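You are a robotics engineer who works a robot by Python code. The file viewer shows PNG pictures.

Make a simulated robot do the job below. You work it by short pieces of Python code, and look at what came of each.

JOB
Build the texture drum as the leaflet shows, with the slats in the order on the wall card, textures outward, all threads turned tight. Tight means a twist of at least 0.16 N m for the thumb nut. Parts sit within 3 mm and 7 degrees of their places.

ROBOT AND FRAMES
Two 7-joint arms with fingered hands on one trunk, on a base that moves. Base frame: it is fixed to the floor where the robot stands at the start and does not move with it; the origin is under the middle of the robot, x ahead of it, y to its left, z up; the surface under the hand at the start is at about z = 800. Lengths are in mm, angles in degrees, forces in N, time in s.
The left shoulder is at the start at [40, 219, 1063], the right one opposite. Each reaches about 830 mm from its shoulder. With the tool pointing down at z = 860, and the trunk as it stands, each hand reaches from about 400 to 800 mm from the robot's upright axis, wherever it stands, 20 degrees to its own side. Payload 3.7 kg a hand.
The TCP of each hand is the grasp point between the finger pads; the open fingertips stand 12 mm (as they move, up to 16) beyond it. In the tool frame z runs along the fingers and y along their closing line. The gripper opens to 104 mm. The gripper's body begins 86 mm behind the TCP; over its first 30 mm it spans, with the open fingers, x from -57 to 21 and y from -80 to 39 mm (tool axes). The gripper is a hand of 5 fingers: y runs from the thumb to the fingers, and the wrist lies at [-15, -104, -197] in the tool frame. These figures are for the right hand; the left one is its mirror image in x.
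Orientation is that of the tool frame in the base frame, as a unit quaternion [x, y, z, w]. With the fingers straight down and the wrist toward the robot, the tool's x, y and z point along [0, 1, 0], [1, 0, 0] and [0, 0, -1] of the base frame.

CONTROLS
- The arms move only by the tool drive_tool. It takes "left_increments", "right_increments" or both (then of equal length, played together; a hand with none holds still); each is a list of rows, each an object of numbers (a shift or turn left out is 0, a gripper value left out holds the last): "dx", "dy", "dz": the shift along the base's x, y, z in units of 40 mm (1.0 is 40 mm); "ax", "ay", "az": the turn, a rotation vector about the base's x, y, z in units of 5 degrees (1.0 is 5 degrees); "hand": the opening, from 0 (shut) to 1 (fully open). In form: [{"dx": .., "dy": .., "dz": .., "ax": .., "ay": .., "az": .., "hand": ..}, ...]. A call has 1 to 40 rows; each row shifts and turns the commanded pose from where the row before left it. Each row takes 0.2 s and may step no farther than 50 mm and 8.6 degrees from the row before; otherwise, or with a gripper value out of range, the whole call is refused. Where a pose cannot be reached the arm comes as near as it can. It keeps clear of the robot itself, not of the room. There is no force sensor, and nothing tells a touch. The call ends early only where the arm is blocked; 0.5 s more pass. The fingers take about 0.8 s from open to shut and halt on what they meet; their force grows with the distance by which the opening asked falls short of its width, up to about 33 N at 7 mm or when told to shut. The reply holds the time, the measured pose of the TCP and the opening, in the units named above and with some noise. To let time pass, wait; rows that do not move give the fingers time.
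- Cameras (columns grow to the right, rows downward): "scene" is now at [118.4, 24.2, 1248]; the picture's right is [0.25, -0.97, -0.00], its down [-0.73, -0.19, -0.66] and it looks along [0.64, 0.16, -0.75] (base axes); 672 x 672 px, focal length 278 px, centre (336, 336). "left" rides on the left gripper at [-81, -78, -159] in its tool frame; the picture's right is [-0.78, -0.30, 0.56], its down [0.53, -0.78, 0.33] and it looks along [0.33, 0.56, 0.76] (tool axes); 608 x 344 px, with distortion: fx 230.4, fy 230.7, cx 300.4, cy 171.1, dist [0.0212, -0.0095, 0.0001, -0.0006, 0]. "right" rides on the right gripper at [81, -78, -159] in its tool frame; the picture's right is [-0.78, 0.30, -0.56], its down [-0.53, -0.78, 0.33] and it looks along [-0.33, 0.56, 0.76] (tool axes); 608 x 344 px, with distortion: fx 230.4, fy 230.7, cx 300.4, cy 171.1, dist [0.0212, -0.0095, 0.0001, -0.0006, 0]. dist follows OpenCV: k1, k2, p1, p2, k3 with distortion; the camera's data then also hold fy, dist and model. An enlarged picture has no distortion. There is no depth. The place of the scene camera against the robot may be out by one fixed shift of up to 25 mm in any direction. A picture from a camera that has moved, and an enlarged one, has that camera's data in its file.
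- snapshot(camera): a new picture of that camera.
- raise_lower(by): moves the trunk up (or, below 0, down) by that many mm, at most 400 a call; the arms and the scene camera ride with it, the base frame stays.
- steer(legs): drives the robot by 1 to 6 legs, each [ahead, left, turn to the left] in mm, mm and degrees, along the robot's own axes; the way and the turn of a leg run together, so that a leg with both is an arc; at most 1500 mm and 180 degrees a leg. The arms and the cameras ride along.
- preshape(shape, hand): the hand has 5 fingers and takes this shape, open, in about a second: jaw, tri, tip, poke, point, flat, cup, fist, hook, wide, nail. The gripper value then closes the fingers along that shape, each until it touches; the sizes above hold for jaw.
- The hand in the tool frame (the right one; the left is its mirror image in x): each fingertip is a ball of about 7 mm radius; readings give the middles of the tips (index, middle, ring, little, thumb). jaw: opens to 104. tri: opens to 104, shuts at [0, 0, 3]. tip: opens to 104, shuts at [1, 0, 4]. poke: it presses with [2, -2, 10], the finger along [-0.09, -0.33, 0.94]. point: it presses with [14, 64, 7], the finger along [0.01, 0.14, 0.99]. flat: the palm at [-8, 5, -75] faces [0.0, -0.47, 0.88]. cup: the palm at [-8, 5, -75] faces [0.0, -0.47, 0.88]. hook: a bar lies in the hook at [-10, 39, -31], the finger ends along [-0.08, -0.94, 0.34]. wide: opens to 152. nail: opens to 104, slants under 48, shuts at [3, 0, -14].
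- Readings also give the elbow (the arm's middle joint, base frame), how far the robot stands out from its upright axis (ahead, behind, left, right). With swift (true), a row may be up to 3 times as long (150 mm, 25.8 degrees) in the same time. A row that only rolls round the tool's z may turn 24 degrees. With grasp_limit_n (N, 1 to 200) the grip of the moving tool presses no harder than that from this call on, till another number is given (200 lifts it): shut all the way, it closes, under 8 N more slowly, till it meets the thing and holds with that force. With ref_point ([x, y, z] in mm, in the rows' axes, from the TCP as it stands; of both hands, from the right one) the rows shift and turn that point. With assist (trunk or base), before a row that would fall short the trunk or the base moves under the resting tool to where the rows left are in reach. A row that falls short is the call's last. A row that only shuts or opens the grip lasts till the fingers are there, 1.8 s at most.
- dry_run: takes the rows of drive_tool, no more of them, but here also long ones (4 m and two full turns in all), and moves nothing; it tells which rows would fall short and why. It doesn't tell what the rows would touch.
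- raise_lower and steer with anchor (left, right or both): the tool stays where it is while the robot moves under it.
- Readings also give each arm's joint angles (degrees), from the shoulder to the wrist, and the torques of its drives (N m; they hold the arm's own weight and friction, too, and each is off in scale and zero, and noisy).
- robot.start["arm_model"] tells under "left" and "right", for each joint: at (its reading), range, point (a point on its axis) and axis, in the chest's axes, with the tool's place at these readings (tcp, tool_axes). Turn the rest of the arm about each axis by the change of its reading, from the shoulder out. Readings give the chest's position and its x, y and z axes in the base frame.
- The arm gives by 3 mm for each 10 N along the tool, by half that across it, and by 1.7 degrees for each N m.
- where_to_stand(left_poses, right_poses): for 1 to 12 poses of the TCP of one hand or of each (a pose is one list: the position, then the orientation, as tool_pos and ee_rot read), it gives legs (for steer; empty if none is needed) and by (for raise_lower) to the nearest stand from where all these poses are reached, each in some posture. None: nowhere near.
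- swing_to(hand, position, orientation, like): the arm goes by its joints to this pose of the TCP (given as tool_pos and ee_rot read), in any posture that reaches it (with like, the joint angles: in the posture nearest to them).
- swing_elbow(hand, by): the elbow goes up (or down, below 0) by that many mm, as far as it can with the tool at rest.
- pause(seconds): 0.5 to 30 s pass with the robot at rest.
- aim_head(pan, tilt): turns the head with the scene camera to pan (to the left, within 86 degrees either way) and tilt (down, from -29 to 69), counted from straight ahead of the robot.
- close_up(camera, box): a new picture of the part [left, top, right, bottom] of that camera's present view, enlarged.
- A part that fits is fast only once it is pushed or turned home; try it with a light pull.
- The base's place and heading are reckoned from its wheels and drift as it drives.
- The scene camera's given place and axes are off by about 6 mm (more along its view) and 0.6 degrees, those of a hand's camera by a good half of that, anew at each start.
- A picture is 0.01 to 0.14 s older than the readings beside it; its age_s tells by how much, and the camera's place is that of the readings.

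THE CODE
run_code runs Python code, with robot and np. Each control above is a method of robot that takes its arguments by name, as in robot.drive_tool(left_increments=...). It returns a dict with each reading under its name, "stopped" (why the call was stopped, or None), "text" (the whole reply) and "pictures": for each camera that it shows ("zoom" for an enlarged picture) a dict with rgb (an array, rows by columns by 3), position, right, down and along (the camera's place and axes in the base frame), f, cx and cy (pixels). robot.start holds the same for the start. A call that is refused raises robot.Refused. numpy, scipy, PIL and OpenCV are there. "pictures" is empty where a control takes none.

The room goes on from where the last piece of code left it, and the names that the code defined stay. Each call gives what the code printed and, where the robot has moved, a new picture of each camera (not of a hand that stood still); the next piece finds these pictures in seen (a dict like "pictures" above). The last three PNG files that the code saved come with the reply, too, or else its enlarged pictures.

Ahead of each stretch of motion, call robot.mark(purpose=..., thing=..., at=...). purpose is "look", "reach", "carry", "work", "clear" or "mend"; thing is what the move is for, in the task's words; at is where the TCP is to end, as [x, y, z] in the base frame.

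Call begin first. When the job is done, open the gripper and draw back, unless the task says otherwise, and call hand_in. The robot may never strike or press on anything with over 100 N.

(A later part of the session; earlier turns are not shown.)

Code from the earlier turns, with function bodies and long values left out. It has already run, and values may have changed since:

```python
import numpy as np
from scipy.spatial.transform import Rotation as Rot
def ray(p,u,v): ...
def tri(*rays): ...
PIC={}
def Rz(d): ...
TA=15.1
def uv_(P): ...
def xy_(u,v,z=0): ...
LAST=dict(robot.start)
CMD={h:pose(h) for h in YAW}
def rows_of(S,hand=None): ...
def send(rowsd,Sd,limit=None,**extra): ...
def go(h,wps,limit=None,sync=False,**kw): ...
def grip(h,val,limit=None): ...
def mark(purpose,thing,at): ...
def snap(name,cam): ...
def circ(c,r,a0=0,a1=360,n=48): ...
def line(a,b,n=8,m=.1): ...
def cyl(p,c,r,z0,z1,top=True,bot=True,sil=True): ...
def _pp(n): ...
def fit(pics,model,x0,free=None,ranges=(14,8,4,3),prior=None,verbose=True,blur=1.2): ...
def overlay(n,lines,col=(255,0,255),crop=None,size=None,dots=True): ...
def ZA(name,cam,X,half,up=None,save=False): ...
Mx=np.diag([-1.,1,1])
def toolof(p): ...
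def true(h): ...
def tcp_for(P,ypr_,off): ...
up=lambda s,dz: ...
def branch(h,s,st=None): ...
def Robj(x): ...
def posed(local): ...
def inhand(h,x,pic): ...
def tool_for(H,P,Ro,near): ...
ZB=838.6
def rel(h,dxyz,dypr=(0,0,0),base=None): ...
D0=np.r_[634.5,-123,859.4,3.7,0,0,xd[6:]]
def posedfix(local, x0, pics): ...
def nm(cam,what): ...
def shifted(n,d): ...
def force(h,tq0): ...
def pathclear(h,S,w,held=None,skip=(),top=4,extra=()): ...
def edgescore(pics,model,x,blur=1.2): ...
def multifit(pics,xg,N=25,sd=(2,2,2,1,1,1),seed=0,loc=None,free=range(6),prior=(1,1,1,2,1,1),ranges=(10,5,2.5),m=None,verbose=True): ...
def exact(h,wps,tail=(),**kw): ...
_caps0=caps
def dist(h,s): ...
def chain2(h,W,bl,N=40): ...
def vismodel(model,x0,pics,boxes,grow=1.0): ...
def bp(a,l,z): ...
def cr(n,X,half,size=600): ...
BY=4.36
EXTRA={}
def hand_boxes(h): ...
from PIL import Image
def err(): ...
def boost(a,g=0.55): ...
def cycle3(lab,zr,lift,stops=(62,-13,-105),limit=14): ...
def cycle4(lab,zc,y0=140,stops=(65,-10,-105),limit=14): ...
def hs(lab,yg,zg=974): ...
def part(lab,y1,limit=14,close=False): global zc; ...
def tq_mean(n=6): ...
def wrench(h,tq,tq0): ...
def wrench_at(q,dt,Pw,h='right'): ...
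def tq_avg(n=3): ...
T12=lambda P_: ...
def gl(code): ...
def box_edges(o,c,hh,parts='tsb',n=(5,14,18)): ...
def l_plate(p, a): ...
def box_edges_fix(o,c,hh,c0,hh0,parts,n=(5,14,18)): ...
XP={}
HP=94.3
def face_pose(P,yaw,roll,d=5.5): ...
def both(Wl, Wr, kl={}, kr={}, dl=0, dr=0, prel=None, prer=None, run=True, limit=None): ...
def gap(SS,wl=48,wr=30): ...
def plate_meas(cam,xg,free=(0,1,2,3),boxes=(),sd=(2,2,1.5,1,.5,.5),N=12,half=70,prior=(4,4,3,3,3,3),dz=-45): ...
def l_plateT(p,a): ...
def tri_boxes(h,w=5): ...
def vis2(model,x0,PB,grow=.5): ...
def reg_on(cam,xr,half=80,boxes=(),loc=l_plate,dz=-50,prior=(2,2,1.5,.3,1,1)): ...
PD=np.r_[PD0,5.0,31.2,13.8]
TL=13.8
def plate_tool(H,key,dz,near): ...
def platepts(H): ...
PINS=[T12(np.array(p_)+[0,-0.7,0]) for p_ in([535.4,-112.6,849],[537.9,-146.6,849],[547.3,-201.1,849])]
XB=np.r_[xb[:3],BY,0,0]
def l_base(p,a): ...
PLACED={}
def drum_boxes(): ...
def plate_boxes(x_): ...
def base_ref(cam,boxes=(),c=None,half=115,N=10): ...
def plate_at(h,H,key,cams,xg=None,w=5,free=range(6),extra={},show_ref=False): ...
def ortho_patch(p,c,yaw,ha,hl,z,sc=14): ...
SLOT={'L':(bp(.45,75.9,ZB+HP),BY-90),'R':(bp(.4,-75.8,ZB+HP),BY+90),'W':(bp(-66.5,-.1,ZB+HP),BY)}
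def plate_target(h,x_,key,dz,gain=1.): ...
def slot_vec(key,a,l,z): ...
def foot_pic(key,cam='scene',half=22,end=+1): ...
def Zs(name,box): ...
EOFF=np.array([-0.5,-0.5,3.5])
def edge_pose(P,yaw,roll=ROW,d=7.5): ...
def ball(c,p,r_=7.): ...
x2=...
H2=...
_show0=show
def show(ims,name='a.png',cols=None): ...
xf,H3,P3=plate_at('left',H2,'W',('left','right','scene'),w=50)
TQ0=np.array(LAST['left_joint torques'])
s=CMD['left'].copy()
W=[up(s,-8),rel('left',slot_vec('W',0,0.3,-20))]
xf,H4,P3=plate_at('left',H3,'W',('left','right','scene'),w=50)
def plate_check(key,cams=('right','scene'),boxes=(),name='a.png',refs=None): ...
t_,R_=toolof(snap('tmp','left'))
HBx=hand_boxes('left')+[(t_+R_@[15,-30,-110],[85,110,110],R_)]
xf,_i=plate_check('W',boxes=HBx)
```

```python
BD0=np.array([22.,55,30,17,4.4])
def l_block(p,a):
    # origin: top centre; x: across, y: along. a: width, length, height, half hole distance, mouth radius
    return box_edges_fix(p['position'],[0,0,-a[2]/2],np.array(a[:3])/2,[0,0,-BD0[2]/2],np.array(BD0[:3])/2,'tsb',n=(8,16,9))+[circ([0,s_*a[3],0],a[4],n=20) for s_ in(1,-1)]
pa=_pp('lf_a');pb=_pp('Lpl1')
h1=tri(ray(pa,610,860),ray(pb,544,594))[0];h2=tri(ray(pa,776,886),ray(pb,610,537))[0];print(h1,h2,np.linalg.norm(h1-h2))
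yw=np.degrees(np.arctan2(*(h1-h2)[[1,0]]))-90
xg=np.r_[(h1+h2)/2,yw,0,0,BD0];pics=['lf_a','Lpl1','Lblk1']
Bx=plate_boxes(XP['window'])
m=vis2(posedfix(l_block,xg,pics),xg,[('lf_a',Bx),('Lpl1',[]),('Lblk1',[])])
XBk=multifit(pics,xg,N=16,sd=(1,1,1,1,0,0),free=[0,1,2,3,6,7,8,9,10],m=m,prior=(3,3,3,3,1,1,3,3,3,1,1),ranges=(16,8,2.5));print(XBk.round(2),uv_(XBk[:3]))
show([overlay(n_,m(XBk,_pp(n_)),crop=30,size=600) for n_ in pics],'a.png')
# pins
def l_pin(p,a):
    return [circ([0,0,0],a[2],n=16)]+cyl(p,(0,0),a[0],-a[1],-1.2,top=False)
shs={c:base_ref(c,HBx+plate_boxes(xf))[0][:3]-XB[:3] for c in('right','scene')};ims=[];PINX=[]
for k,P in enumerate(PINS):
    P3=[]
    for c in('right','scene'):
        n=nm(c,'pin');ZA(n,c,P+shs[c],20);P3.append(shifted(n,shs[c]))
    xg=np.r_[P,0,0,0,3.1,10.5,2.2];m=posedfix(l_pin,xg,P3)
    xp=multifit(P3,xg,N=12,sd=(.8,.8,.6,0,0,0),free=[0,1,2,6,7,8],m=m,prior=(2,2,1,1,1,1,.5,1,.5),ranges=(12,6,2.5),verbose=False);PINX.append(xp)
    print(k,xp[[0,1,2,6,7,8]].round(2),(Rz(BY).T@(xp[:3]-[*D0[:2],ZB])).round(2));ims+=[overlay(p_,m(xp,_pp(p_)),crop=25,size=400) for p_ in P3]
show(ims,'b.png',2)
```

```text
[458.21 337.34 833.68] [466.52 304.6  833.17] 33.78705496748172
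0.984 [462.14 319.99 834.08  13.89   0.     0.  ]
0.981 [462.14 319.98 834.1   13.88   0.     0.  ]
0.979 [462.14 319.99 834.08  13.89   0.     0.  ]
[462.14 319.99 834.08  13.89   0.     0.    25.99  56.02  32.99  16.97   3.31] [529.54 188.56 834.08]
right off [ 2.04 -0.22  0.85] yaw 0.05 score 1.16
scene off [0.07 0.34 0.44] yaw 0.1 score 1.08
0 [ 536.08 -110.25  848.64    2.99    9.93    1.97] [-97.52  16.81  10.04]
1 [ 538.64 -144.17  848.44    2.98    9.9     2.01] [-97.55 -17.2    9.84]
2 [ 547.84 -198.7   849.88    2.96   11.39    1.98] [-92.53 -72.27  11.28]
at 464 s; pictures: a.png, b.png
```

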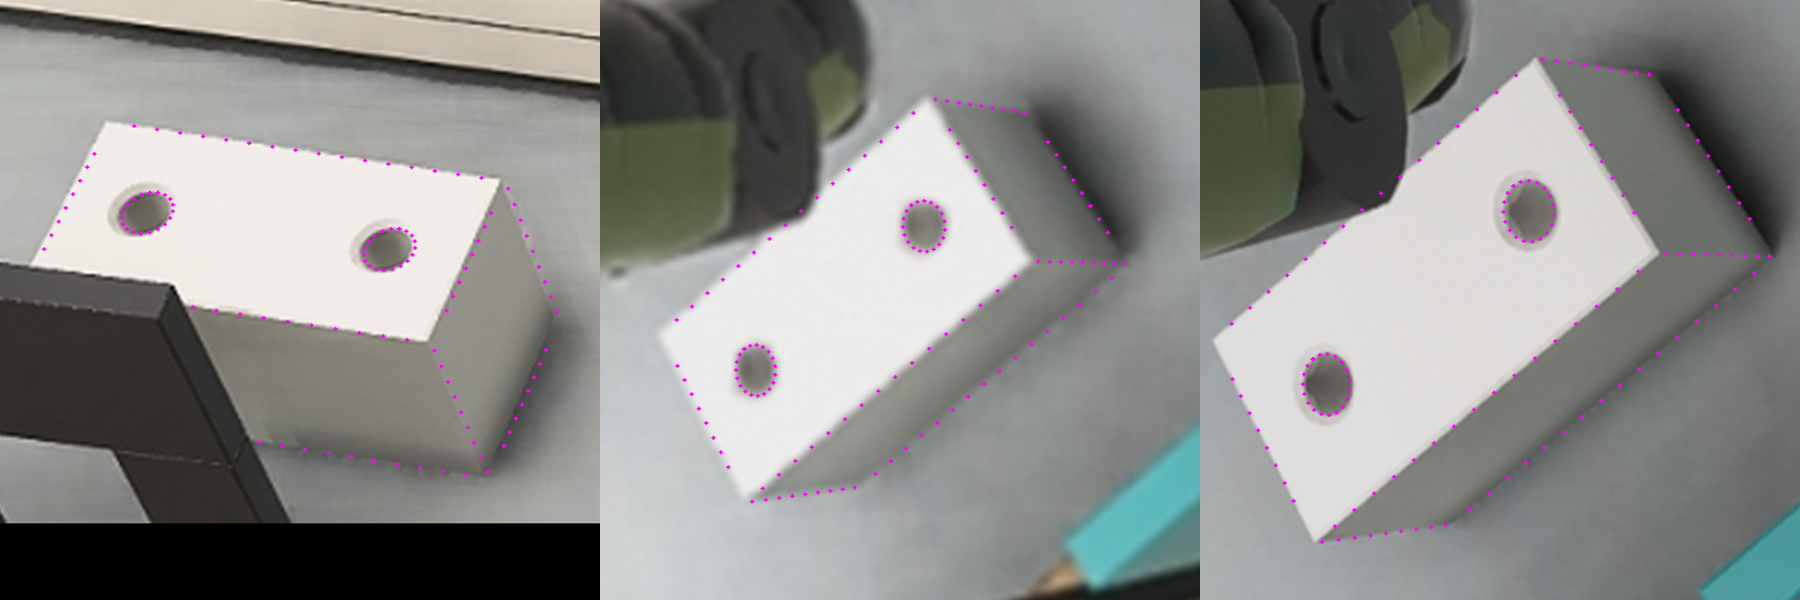

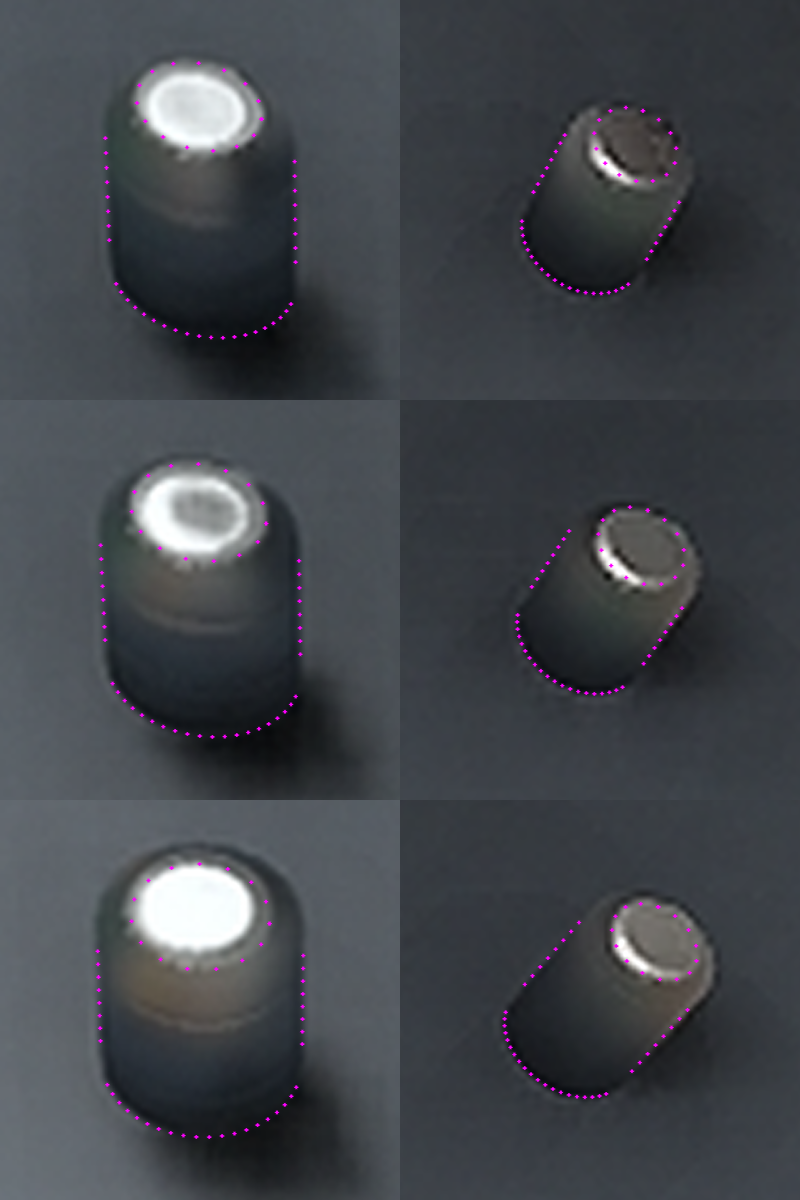

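```python
PLACED['W']=np.r_[SLOT['W'][0],SLOT['W'][1],0,0,PD];EXTRA['gW']=(SLOT['W'][0]-[0,0,47],[5,54,94],SLOT['W'][1]);EXTRA['gWf']=(bp(-66.5,0,ZB+2.4),[14,54,5],BY)
EXTRA['wblock']=(XBk[:3]-[0,0,17],[26,56,34],XBk[3]);EXTRA['rack']=(T12(xy_(470,182,808)),[36,215,17],TA)
EXTRA['pegs']=(T12(xy_(490,410,825)),[125,210,52],TA)
BD=np.array([26,56,33.4,17,3.3]);BD0=BD.copy()
BPOS=bp(-97.53,-0.2,ZB+33.4)
def block_pose(P,yaw,roll,d=12): return tcp_for(np.array(P)-[0,0,d],(yaw-90,0,roll),EOFF)
for ro in(28,34,40):
    gB=block_pose(XBk[:3],XBk[3],ro);pB=block_pose(BPOS,BY,ro)
    S=np.array([up(pB,40),pB]);print(ro,pathclear('left',S,66,top=4,skip=('pins',)),branch('left',gB),'||',branch('left',pB))
    S=np.array([up(gB,40),gB]);print('   pick',pathclear('left',S,72,top=4))
    Wall=[rel('left',[-6,0,36]),np.r_[490,120,960,-80,0,ro],up(gB,70),gB,up(gB,50),np.r_[490,60,905,-80,0,ro],up(pB,35),pB]
    print('   ',chain2('left',Wall,[18,80,25,0,20,80,15]))
```

```text
28 [(1.2, 'gW', 13, 0.8), (3.1, 'top1', 12, 1.0), (13.1, 'base', 6, 1.0), (20.2, 'top0', 13, 1.0)] d 405 m 39 [  -8   45    8  105 -100   69   86] | m 39 [ -8  45   8 105  80 -69 -94] || d 411 m 19 [  41   11  -66  103 -145   63  151] | m 38 [ 64  15 -92 103  39 -48  -6]
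   pick [(7.1, 'wblock', 3, 0.8), (14.2, 'table', 6, 1.0), (29.7, 'rack', 1, 1.0), (45.3, 'leaflet', 3, 1.0)]
    (True, 30, 300, '')
34 [(8.1, 'gW', 13, 1.0), (9.8, 'top1', 12, 1.0), (13.4, 'base', 3, 1.0), (20.9, 'green', 3, 1.0)] d 396 m 37 [-12  44  10 107 -99  63  81] | m 37 [-12  44  10 107  81 -63 -99] || d 400 m 12 [  43   13  -73  106 -152   59  156] | m 38 [ 51  15 -81 106  28 -55 -15]
   pick [(7.1, 'wblock', 3, 0.8), (14.5, 'table', 3, 1.0), (27.8, 'rack', 1, 1.0), (45.4, 'leaflet', 3, 1.0)]
    (True, 30, 285, '')
40 [(13.4, 'base', 3, 1.0), (15.1, 'gW', 13, 1.0), (16.5, 'top1', 12, 1.0), (20.9, 'green', 3, 1.0)] d 390 m 36 [-17  43  12 108 -98  57  75] | m 36 [ -17   43   12  108   82  -57 -105] || d 392 m  3 [  45   15  -79  108 -161   55  163] | m 36 [ 45  15 -79 108  19 -55 -17]
   pick [(7.1, 'wblock', 3, 0.8), (14.5, 'table', 3, 1.0), (25.6, 'rack', 1, 1.0), (45.3, 'leaflet', 6, 1.0)]
    (True, 30, 272, '')
at 464 s; pictures: scene
```

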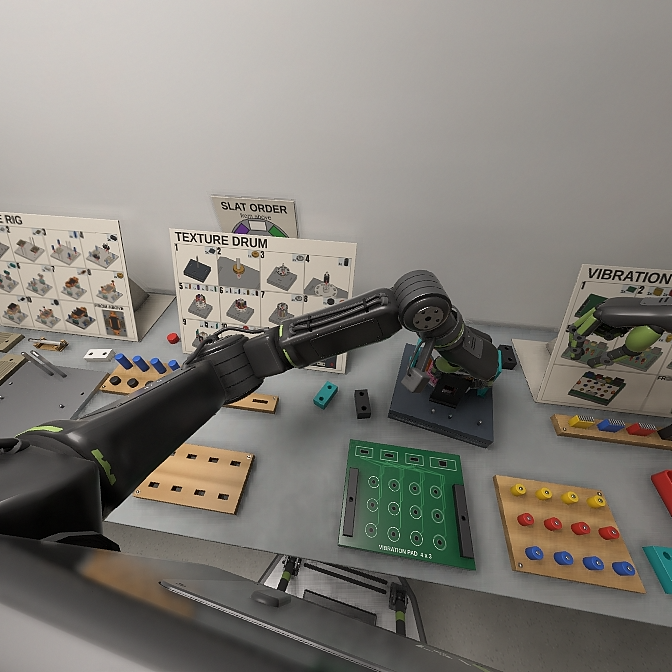

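```python
ROB=37
gB=block_pose(XBk[:3],XBk[3],ROB);pB=block_pose(BPOS,BY,ROB)
s0=rel('left',[0,0,1.5])
mark('clear','window plate',up(s0,36))
S=np.array([CMD['left'],s0,s0,s0]);rows=rows_of(S);rows[1]['hand']=0.66
r=send({'left':rows},{'left':S});print(LAST['left_fingertips'])
ec=np.r_[-2.5,-1.5,0,0,0,0]
Wl=[rel('left',[-1,0,16]),rel('left',[-8,2,40]),np.r_[490,130,945,-80,0,30],up(gB,75)-ec,up(gB,36)-ec]
kl=dict(vs=[8,18,42,42,16],blend=[3,18,80,22],w=7,hand=0.71,hand_at=2.3)
ok,t,S=exact('left',Wl,[{'dz':-.25}]*4,**kl);print(ok,t,len(S));print(pathclear('left',S,68,top=5))
if ok:
    mark('reach','white block',Wl[-1])
    r=go('left',Wl,**kl)
    def blk_meas(cam,xg,free=(0,1,2,3),boxes=(),prior=(3,3,1.5,2,3,3),sd=(1.5,1.5,1,1,1,1),N=14):
        n=nm(cam,'blk');ZA(n,cam,np.array(xg[:3])-[0,0,15],50)
        m=vismodel(posedfix(l_block,xg,[n]),xg,[n],list(boxes),0.5)
        xf=multifit([n],xg,N=N,sd=sd,free=list(free),m=m,prior=prior,ranges=(20,10,4,2.5),verbose=False)
        print(cam,'block',xf[:6].round(2),'d',(xf[:4]-xg[:4]).round(2),'score',round(edgescore([n],m,xf),2));return xf,n,m
    xB,n,m=blk_meas('left',np.r_[XBk[:6],BD])
    xB2=fit([n],m,xB,free=[0,1,2,3,6,7,8,9,10],ranges=(6,3),prior=[1,1,.5,1,1,1,2,2,2,1,1])
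    ZA('Sq','scene',bp(-30,0,880),100)
    show([overlay(n,m(xB,_pp(n)),crop=80,size=700),cr('Sq',bp(-30,0,880),100,700)],'a.png')
```

```text
left true [ 569.11 -128.24  926.34  -85.77   -0.1    15.6 ] err [-1.42 -3.64  0.32 -0.08 -0.11 -0.25] w 70.3 q [ 54.   6. -61.  93.  57. -72. -30.] elb [ 369.  211. 1027.] t 465.4
[[-0.3, 41.4, 3.5], [9.4, -4.1, -48.2], [25.5, -5.8, -56.6], [36.2, -8.1, -62.7], [0.1, -41.3, 3.4]]
True every row is in reach 20
[(4.6, 'top0', 3, 0.0), (6.6, 'gW', 3, 0.0), (15.9, 'top1', 3, 0.0), (16.3, 'wash1', 10, 0.0), (18.3, 'pink', 3, 0.0)]
left true [462.88 319.81 860.44 -76.02   0.08  36.57] err [-0.22 -0.78 -0.74  0.09  0.08 -0.43] w 74.9 q [  10.   86.  -41.  113.  117.  -20. -106.] elb [  84.  462. 1165.] t 469.7
left block [464.95 322.4  833.39  13.97   0.     0.  ] d [ 2.81  2.41 -0.7   0.08] score 0.96
fit [464.83 322.35 833.34  14.05   0.     0.    25.89  56.21  32.99  17.02   3.18] n 143 med 0.34 in 0.91
at 470 s; pictures: scene, left, a.png
```

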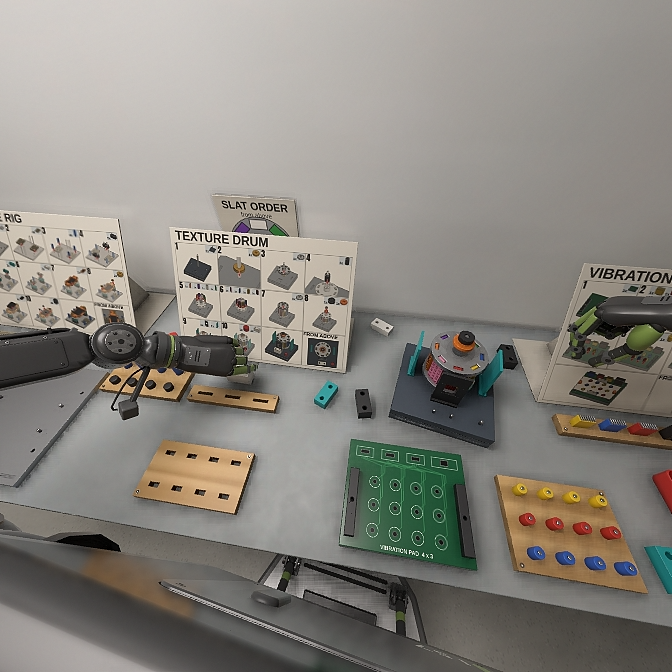

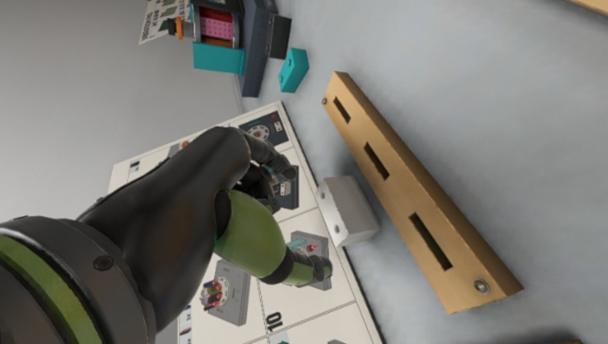

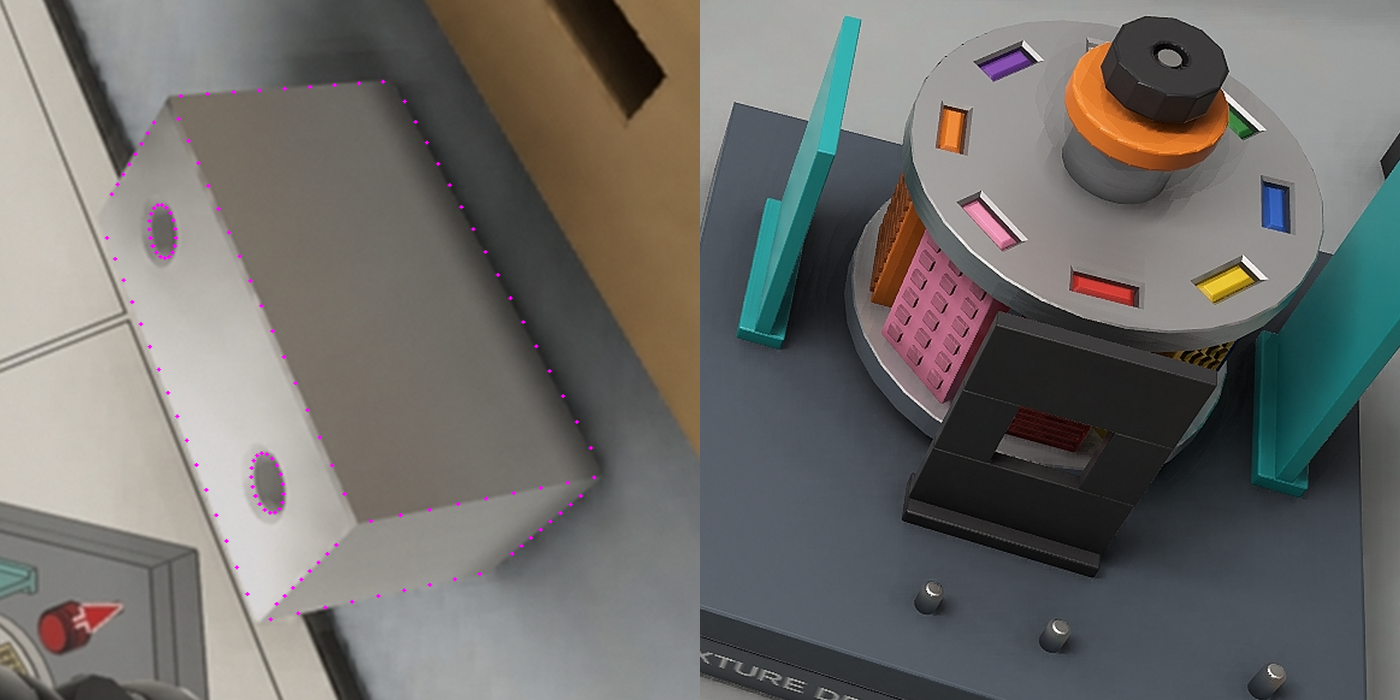

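```python
BD=np.array([26,56.1,33.0,17,3.25]);BD0=BD.copy();BPOS=bp(-97.53,-0.2,ZB+33.0)
gB=block_pose(xB[:3],xB[3],ROB);e=true('left')-CMD['left']
ok,t,S=exact('left',[gB-e],v=12);print(ok,t)
if ok:
    mark('reach','white block',gB)
    r=go('left',[gB-e],v=12)
    x1,n,m=blk_meas('left',np.r_[xB[:6],BD],boxes=hand_boxes('left')[:7])
    t_,R_=toolof(PIC[n]);tips=t_+np.array(LAST['left_fingertips'])[[0,4]]@R_.T;tp=(tips-x1[:3])@Robj(x1);print(tp.round(1))
    if np.abs(tp[:,0]).max()<4 and abs(tp[:,1].sum())<5 and np.all(tp[:,2]<-7):
        r=grip('left',0,11)
        s=rel('left',[0,0,22]);mark('carry','white block',s)
        r=go('left',[s],v=10)
        xg=x1.copy();xg[2]+=22
        x2,n,m=blk_meas('left',xg,boxes=hand_boxes('left')[:7],free=range(6),prior=(2,2,1.5,3,4,4),sd=(1,1,1,1.5,2,2),N=24)
        HB=inhand('left',x2,n);print(HB,LAST['left_fingertips'])
    show([overlay(n,m(x2,_pp(n)),crop=80,size=700)],'a.png')
```

```text
True every row is in reach
left true [462.37 320.46 824.83 -76.     0.06  37.01] err [-1.26 -1.83 -0.4   0.12  0.14 -0.42] w 74.9 q [   7.   80.  -41.  108.  117.  -19. -111.] elb [  86.  460. 1137.] t 470.9
left block [462.87 321.29 833.44  14.14   0.     0.  ] d [-2.08 -1.11  0.06  0.17] score 0.9
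[[  2.  -44.6 -11.8]
 [  1.8  44.4 -10.9]]
left true [462.26 320.51 825.18 -76.     0.02  37.01] err [-1.37 -1.78 -0.04  0.12  0.11 -0.42] w 49.7 q [   7.   81.  -41.  108.  117.  -19. -111.] elb [  85.  461. 1138.] t 472.6
[[0.8, 31.8, 3.7], [9.2, -3.8, -51.5], [25.1, -6.4, -59.6], [35.3, -7.9, -66.0], [0.3, -34.1, 2.7]]
left true [461.14 319.97 847.11 -76.02  -0.07  37.03] err [-2.49 -2.33 -0.12  0.1   0.02 -0.4 ] w 49.5 q [   8.   84.  -40.  111.  117.  -19. -108.] elb [  85.  465. 1154.] t 473.7
left block [461.1  321.2  855.7   14.59   0.13  -1.15] d [-1.77 -0.09  0.25  0.46] score 0.77
(array([ 5.37, -1.22, -6.7 ]), array([[ 0.81, -0.01,  0.59],
       [-0.01, -1.  , -0.  ],
       [ 0.59, -0.  , -0.81]])) [[0.8, 31.8, 3.7], [9.1, -3.2, -58.5], [25.4, -5.6, -65.9], [36.4, -5.5, -71.0], [0.3, -34.1, 2.7]]
at 474 s; pictures: scene, left, a.png
```

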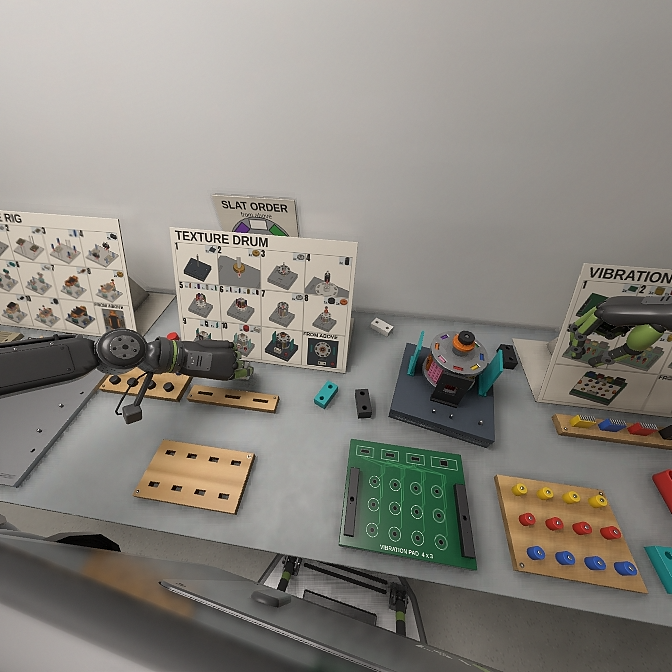

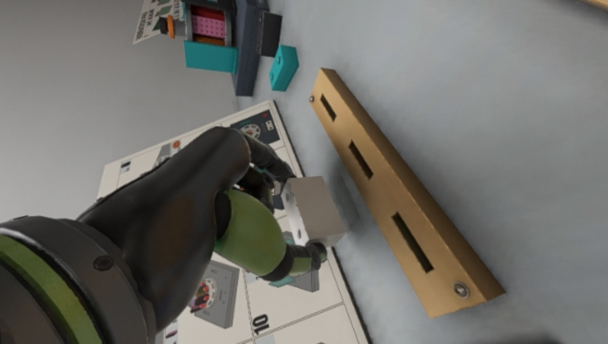

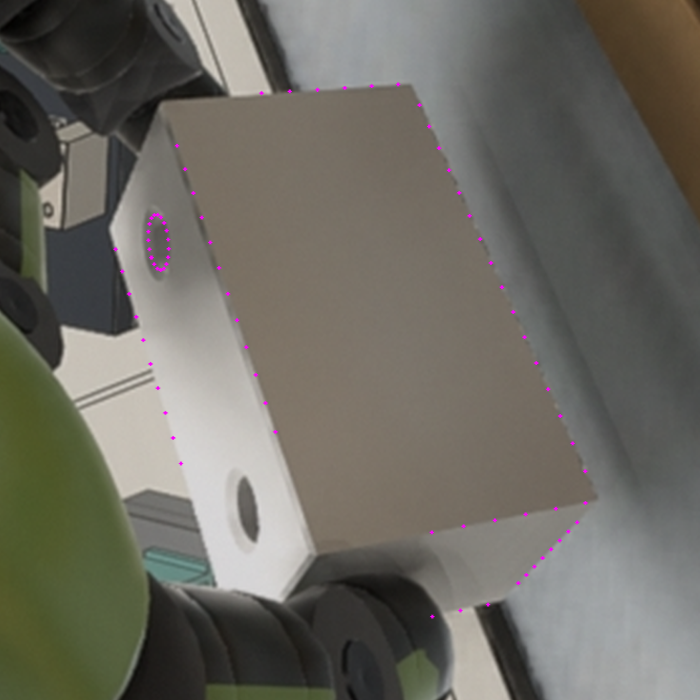

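```python
EXTRA.pop('wblock');
hB=tool_for(HB,BPOS+[0,0,17]+Rz(BY)@[-1.5,0,0],Rz(BY),-86);print(hB)
ec=np.r_[-2.2,-1.8,0,0,0,0];c0=CMD['left'].copy()
def blockpts(H): return H[0]+np.array([[a,b,z] for a in(-13,13) for b in(-28,0,28) for z in(-33,0)])@H[1].T
Wl=[np.r_[c0[:3]+[3,-25,40],c0[3:]],np.r_[495,40,915,-82,hB[4:]],np.r_[hB[:3]+Rz(BY)@[-10,22,20],hB[3:]]-ec,hB-ec]
kl=dict(blend=[25,80,16],vs=[24,40,32,12],w=7)
ok,t,S=exact('left',Wl,[{'dz':-.2}]*3,**kl);print(ok,t,len(S),min(dist('left',s_) for s_ in S))
print(pathclear('left',S,52,held=blockpts(HB),top=7))
def obj_at(h,H,loc,dims,cams,target,half=48,dz=-15,free=range(6),w=50,sd=(1,1,1,1,1,1),prior=(1.5,1.5,1.2,2,2,2),own=lambda x_:[],extra=[],refboxes=[]):
    t,R=toolof(snap('tmp',h));Pn=t+R@H[0];Rn=R@H[1];yw=np.degrees(np.arctan2(Rn[1,0],Rn[0,0]));rv=np.degrees(Rot.from_matrix(Rn@Rz(yw).T).as_rotvec())
    xp=np.r_[Pn,yw,rv[:2],dims];HB_=(tri_boxes(h,w) if LAST[h+'_shape']=='tri' else caps_boxes(h,w))+[(t+R@[-15*(1 if h=='right' else -1),-30,-115],[85,110,100],R)]
    D={c:base_ref(c,HB_+own(xp)+list(refboxes),N=18) for c in cams};sh={c:D[c][0][:3]-XB[:3] for c in cams}
    xp[:3]-=sh[h];HBs=[(np.array(b[0])-sh[h],b[1],b[2]) for b in HB_];P3=[]
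    for c in cams:
        n=nm(c,'ob');ZA(n,c,xp[:3]+sh[c]+[0,0,dz],half);P3.append(shifted(n,sh[c]))
        if c==h:nh=n
    m=vis2(posedfix(loc,xp,P3),xp,[(p_,HBs+drum_boxes()+list(refboxes)) for p_ in P3]);use=[p_ for p_ in P3 if len(m(xp,p_))]
    xf=multifit(use,xp,N=20,sd=sd,free=free,m=m,prior=prior,ranges=(16,8,2.5),verbose=False);Ry=Rz(BY)
    for lab,x_ in(('pred',xp),('fit ',xf)):
        b=x_[:3]+Robj(x_)@[0,0,-(target[2]-ZB)]
        print(lab,'bottom-seat (a,l,up)',(Ry.T@(b-[target[0],target[1],ZB])).round(2),'top',(Ry.T@(x_[:3]-target)).round(2),'yaw',round((x_[3]-BY+180)%360-180,2),'lean',np.degrees((Ry.T@Robj(x_)[:,2])[:2]).round(2))
    print('score',round(edgescore(use,m,xf),2))
    show([overlay(p_,m(xf,_pp(p_))+list(extra),crop=70,size=630) for p_ in P3],'a.png')
    xr=xf.copy();xr[:3]+=sh[h];return xf,inhand(h,xr,nh),P3
def caps_boxes(h,w):
    t,R=toolof(snap('tmp',h));B=[]
    for a,b,r_ in _caps0(w)[:16]:
        a=np.array(a,float);b=np.array(b,float)
        if h=='left':a=a@Mx;b=b@Mx
        a=t+R@a;b=t+R@b;d=b-a;l=np.linalg.norm(d);z_=d/l;x_=np.cross(z_,R[:,0]+.01);x_/=np.linalg.norm(x_)
        B.append(((a+b)/2,[1.9*r_,1.9*r_,l+1.8*r_],np.c_[x_,np.cross(z_,x_),z_]))
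    return B
blk_own=lambda x_:[(x_[:3]+Robj(x_)@[0,0,-16.5],[26,56,33],Robj(x_))]
pin_lines=[circ(p_[:3],2,n=12) for p_ in PINX[:2]]
if ok:
    mark('carry','white block',Wl[-1])
    r=go('left',Wl,**kl);print(LAST['left_fingertips'])
    xf,H2,P3=obj_at('left',HB,l_block,BD,('left','right','scene'),BPOS,own=blk_own,extra=pin_lines,w=52);print(H2[0])
```

```text
[ 535.52 -128.54  880.02  -86.26   -0.22   35.88]
True every row is in reach 19 286.1626813075899
[(5.6, 'pins', 99, 18.0), (11.3, 'gW', 13, 18.0), (14.2, 'top1', 12, 18.0), (15.8, 'gWf', 99, 18.0), (17.1, 'base', 99, 18.0), (22.9, 'table', 99, 0.0), (24.6, 'green', 99, 18.0)]
left true [ 537.15 -129.03  879.74  -86.08   -0.18   35.66] err [-0.57 -2.29 -0.28  0.17  0.03 -0.22] w 48.7 q [ 37.  10. -64. 108.  26. -65. -32.] elb [299. 216. 951.] t 477.8
[[0.8, 31.8, 3.7], [8.8, -2.7, -57.5], [25.3, -3.9, -66.2], [36.4, -5.5, -71.0], [0.8, -33.7, 2.7]]
left off [0.99 0.21 1.57] yaw 0.02 score 0.66
right off [ 1.64 -0.31  0.01] yaw -0.04 score 1.17
scene off [-0.25  0.17  0.95] yaw 0.07 score 1.02
pred bottom-seat (a,l,up) [-1.02 -0.76 15.15] top [-0.89 -0.74 15.15] yaw 0.17 lean [0.22 0.03]
fit  bottom-seat (a,l,up) [-0.94 -0.71 14.76] top [-0.53 -0.83 14.76] yaw -0.44 lean [ 0.71 -0.21]
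score 1.14
[ 5.44 -1.13 -6.17]
at 478 s; pictures: scene, left, a.png
```

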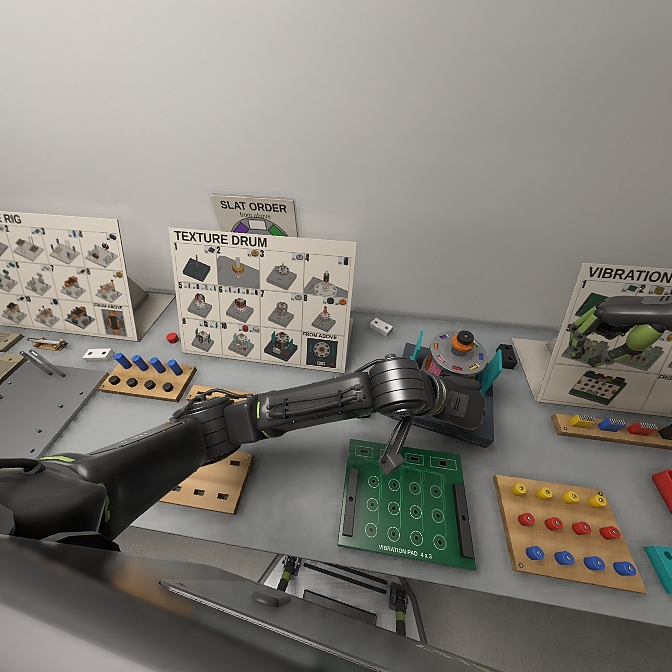

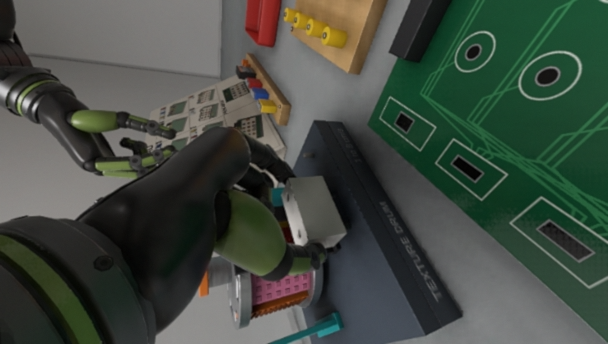

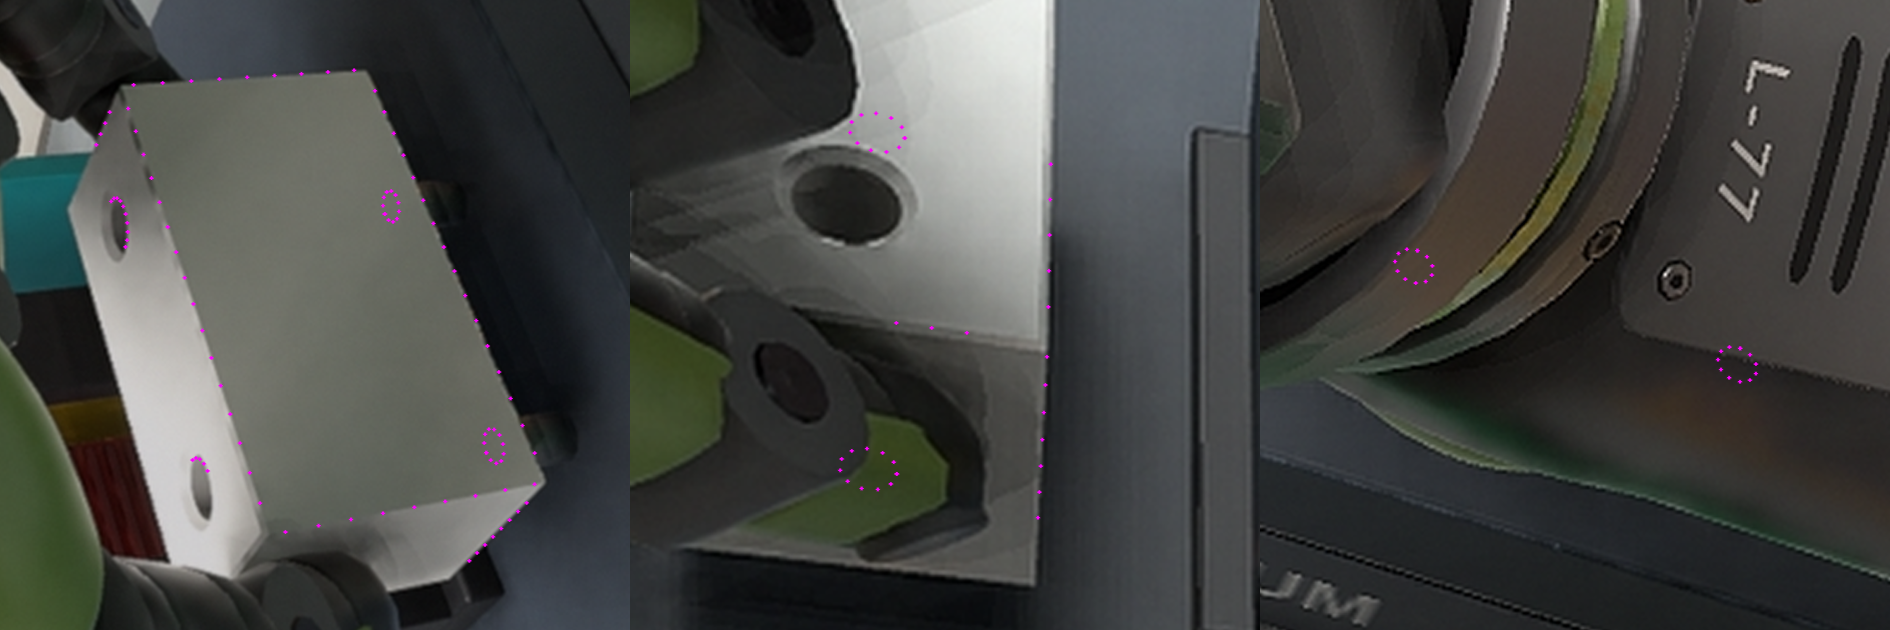

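```python
p_=P3[0];L=[]
for xp in PINX[:2]: L+=posed(l_pin)(xp,p_)
pb_=dict(p_);pb_['rgb']=boost(p_['rgb'],.45)
show([overlay(pb_,L,crop=60,size=900)],'a.png')
```

```text
at 478 s; pictures: a.png
```

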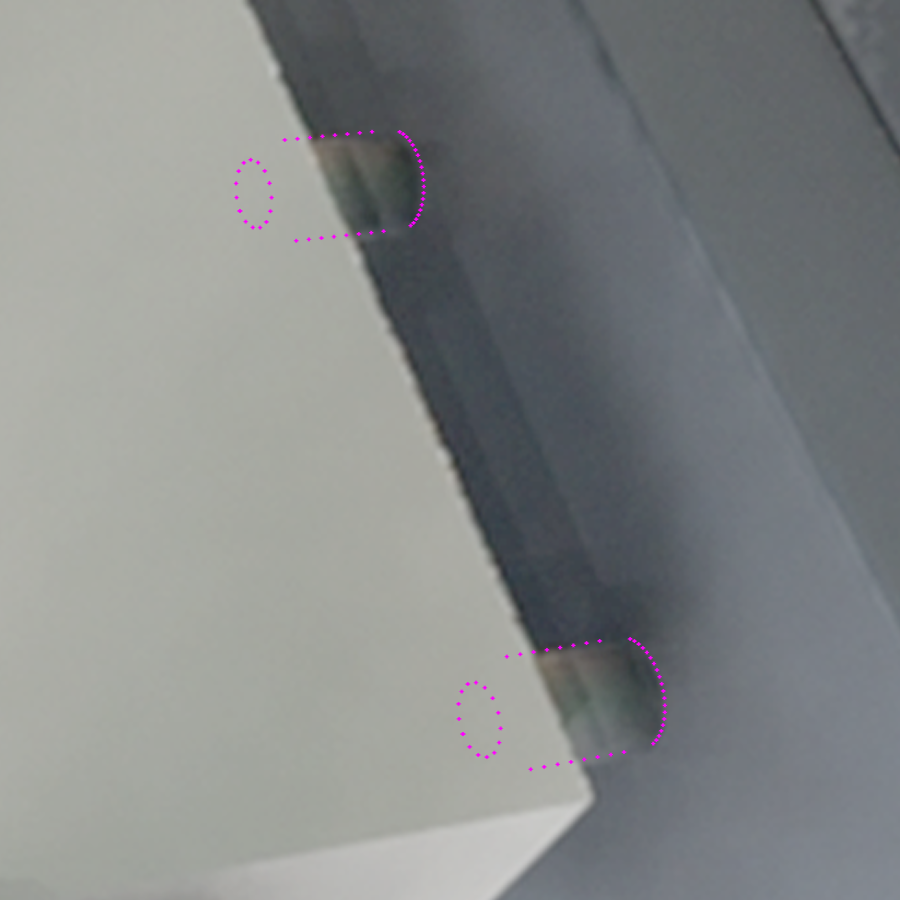

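```python
TQ0=np.array(LAST['left_joint torques'])
s=rel('left',Rz(BY)@[0.8,0.6,-2.0],(0.2,0,0));W=[s,up(s,-7.5)]
mark('work','white block',W[-1])
r=go('left',W,v=3,blend=0.5)
print('F',force('left',TQ0),LAST['left_fingertips'])
xf,H3,P3=obj_at('left',H2,l_block,BD,('left','right'),BPOS,own=blk_own,extra=pin_lines,w=52);print(H3[0])
```

```text
left true [ 537.21 -127.92  871.21  -86.12   -0.12   35.65] err [-1.27 -1.84  0.69 -0.06  0.09 -0.23] w 48.9 q [ 36.  10. -64. 108.  25. -64. -33.] elb [293. 223. 949.] t 479.5
F [-0.21  0.93  1.31] [[0.8, 31.8, 3.7], [8.8, -2.7, -57.5], [25.3, -3.9, -66.2], [36.4, -5.5, -71.0], [0.8, -33.7, 2.7]]
left off [1.45 0.33 1.41] yaw 0.07 score 0.6
right off [ 1.9  -0.14 -0.3 ] yaw 0.07 score 1.17
pred bottom-seat (a,l,up) [-1.27  0.28  6.38] top [-0.86  0.19  6.38] yaw -0.47 lean [ 0.72 -0.15]
fit  bottom-seat (a,l,up) [-0.55  0.45  6.51] top [-0.82  0.22  6.51] yaw -0.68 lean [-0.46 -0.4 ]
score 1.15
[ 5.54 -1.16 -6.26]
at 480 s; pictures: scene, left, a.png
```

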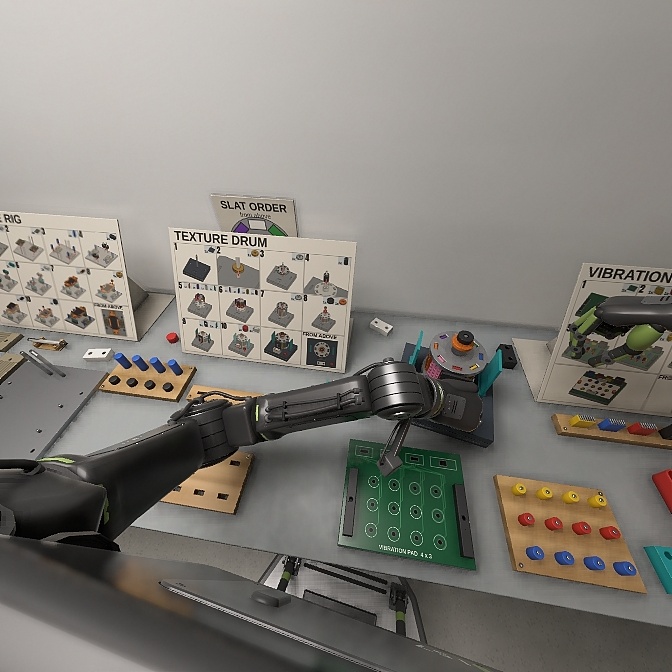

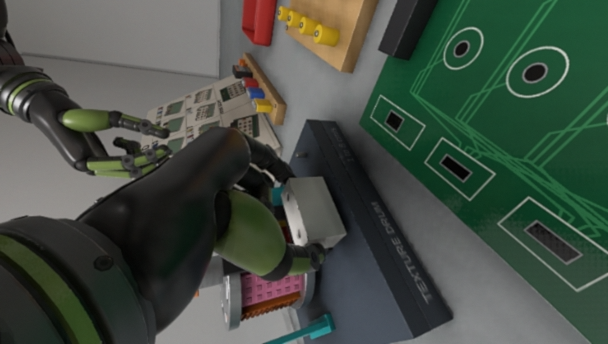

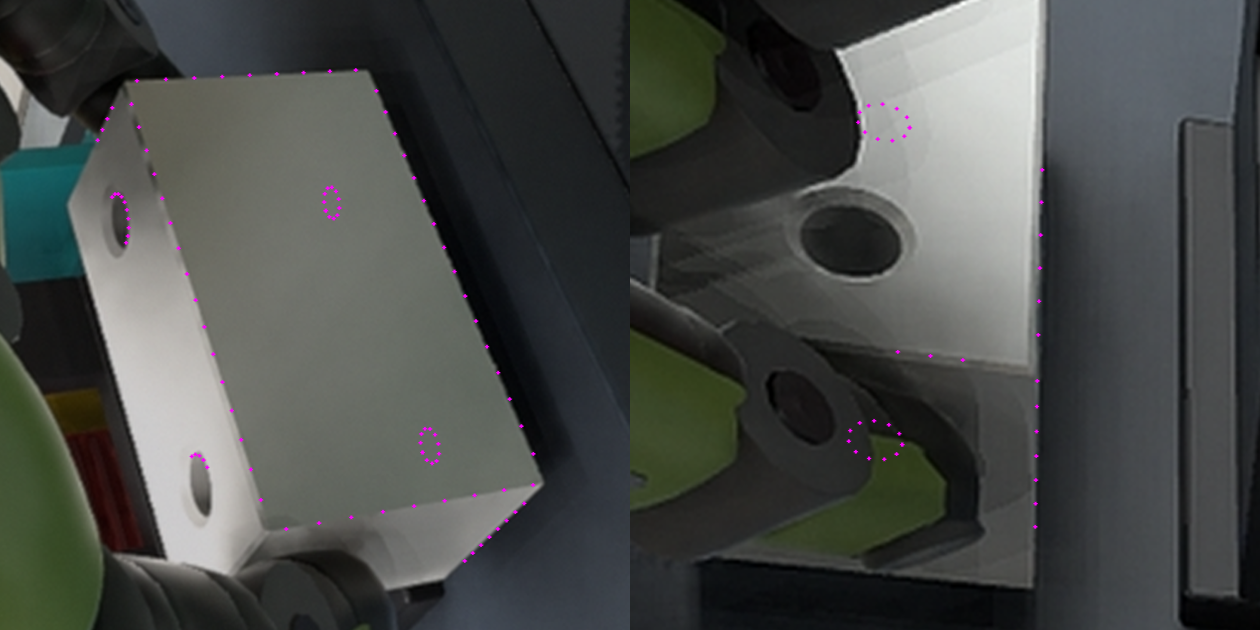

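```python
s=rel('left',Rz(BY)@[0.8,-0.2,-3.5],(0.3,0,0));W=[s,up(s,-7.5)]
mark('work','white block',W[-1])
r=go('left',W,v=3,blend=0.5)
print('F',force('left',TQ0),LAST['left_fingertips'])
xf,H4,P3=obj_at('left',H3,l_block,BD,('left','right'),BPOS,own=blk_own,extra=pin_lines,w=52);print(H4[0])
```

```text
left true [ 536.77 -128.65  864.31  -85.56    0.13   35.86] err [-2.52 -2.43  4.79  0.2   0.34 -0.03] w 48.8 q [ 35.  10. -64. 107.  24. -62. -33.] elb [292. 216. 945.] t 480.6
F [-1.62  2.    7.58] [[0.9, 31.9, 4.1], [8.8, -2.7, -57.5], [25.3, -3.9, -66.2], [36.4, -5.5, -71.0], [2.5, -34.1, 2.9]]
left off [ 3.73 -3.18 -0.59] yaw 0.43 score 0.51
right off [ 1.4  -0.38  0.12] yaw 0.07 score 1.17
pred bottom-seat (a,l,up) [-2.97  3.33  1.61] top [-3.35  3.25  1.61] yaw -0.12 lean [-0.66 -0.15]
fit  bottom-seat (a,l,up) [0.58 1.   1.3 ] top [0.56 1.44 1.29] yaw -1.25 lean [-0.02  0.76]
score 0.91
[ 8.53  0.66 -3.7 ]
at 481 s; pictures: scene, left, a.png
```

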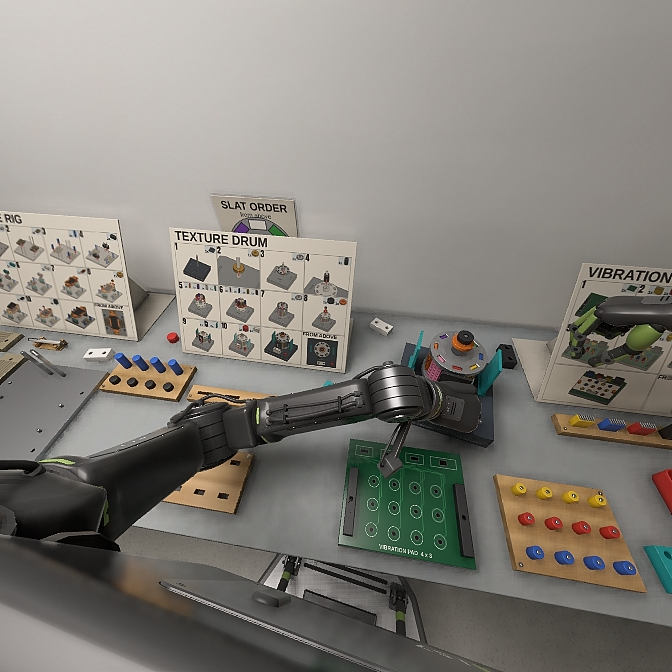

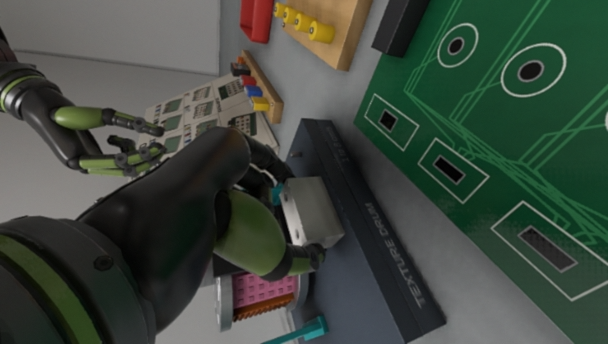

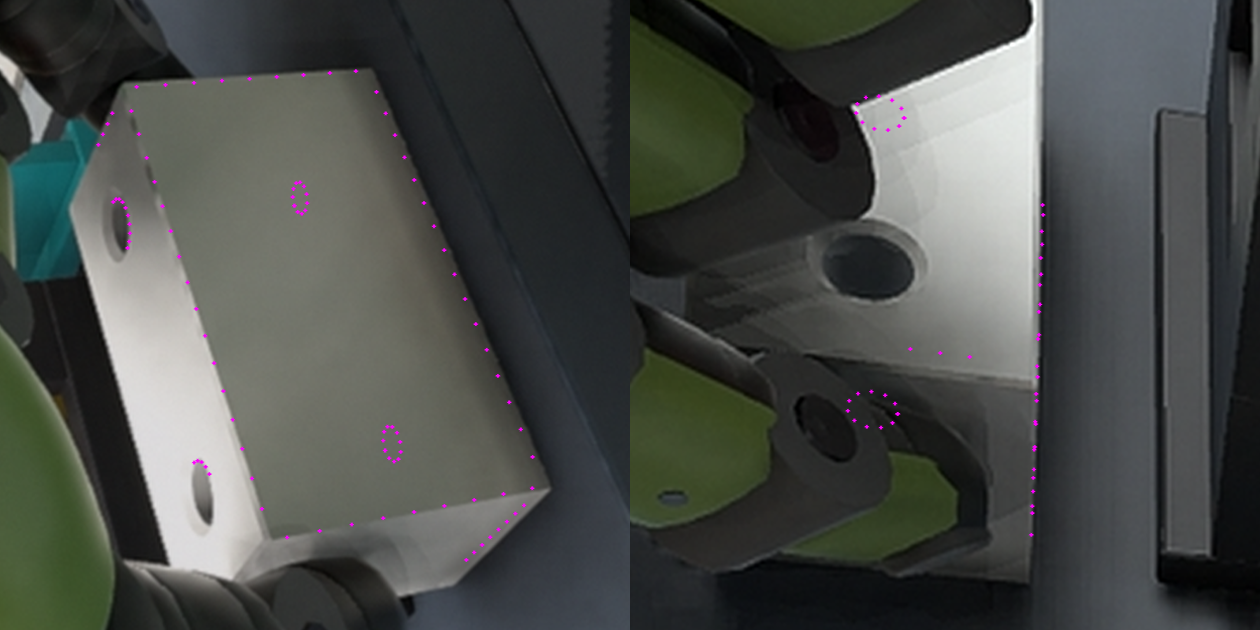

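```python
def blk_z(cam='right'):
    xg=np.r_[BPOS,BY,0,0,BD];t,R=toolof(snap('tmp','left'));B=caps_boxes('left',52)
    sh_=base_ref(cam,B+blk_own(xg)+[(t+R@[15,-30,-115],[85,110,100],R)])[0][:3]-XB[:3];n=nm(cam,'ob');ZA(n,cam,BPOS+sh_-[0,0,15],40);p_=shifted(n,sh_)
    def m(x_,p): 
        c=x_[:3];R=Robj(x_);return [l@R.T+c for l in(line([0,-28.05,0],[13,-28.05,0],10),line([-10,-28.05,-33],[13,-28.05,-33],12),line([13,-28.05,0],[13,-28.05,-33],12),line([13,-28,0],[13,0,0],12))]
    xf=multifit([p_],xg,N=8,sd=(.5,0,1,0,0,0),free=[0,2],m=m,prior=(1,1,3,1,1,1),ranges=(14,6,2.5),verbose=False)
    print('block a,z',(xf[:3]-BPOS).round(2));return overlay(p_,m(xf,p_),crop=60,size=600)
i0=blk_z()
r=go('left',[rel('left',[0,0,-4.5])],v=3,limit=15,hand=0.);print('F',force('left',TQ0));i1=blk_z()
r=go('left',[rel('left',[0,0,10.8])],v=4,limit=11,hand=0.);print('F',force('left',TQ0));i2=blk_z()
show([i0,i1,i2],'a.png')
```

```text
right off [ 1.37 -0.43  0.14] yaw 0.02 score 1.17
block a,z [ 0.09  0.   -0.32]
left true [ 536.36 -129.27  863.9   -85.58    0.2    36.14] err [-2.93 -3.05  8.88  0.18  0.42  0.26] w 48.3 q [ 35.  10. -64. 106.  24. -62. -33.] elb [292. 217. 944.] t 481.3
F [-5.75  7.45 17.73]
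right off [ 1.55 -0.3   0.02] yaw 0.08 score 1.18
block a,z [ 0.    0.   -0.48]
left true [ 536.35 -127.02  865.63  -85.59   -0.33   35.55] err [-2.94 -0.8  -0.18  0.16 -0.11 -0.34] w 48.5 q [ 35.  10. -64. 107.  24. -63. -32.] elb [295. 214. 948.] t 482.4
F [-1.56  3.76  1.21]
right off [1.05 0.86 0.56] yaw 0.15 score 1.17
block a,z [-0.1   0.    0.14]
at 482 s; pictures: scene, a.png
```

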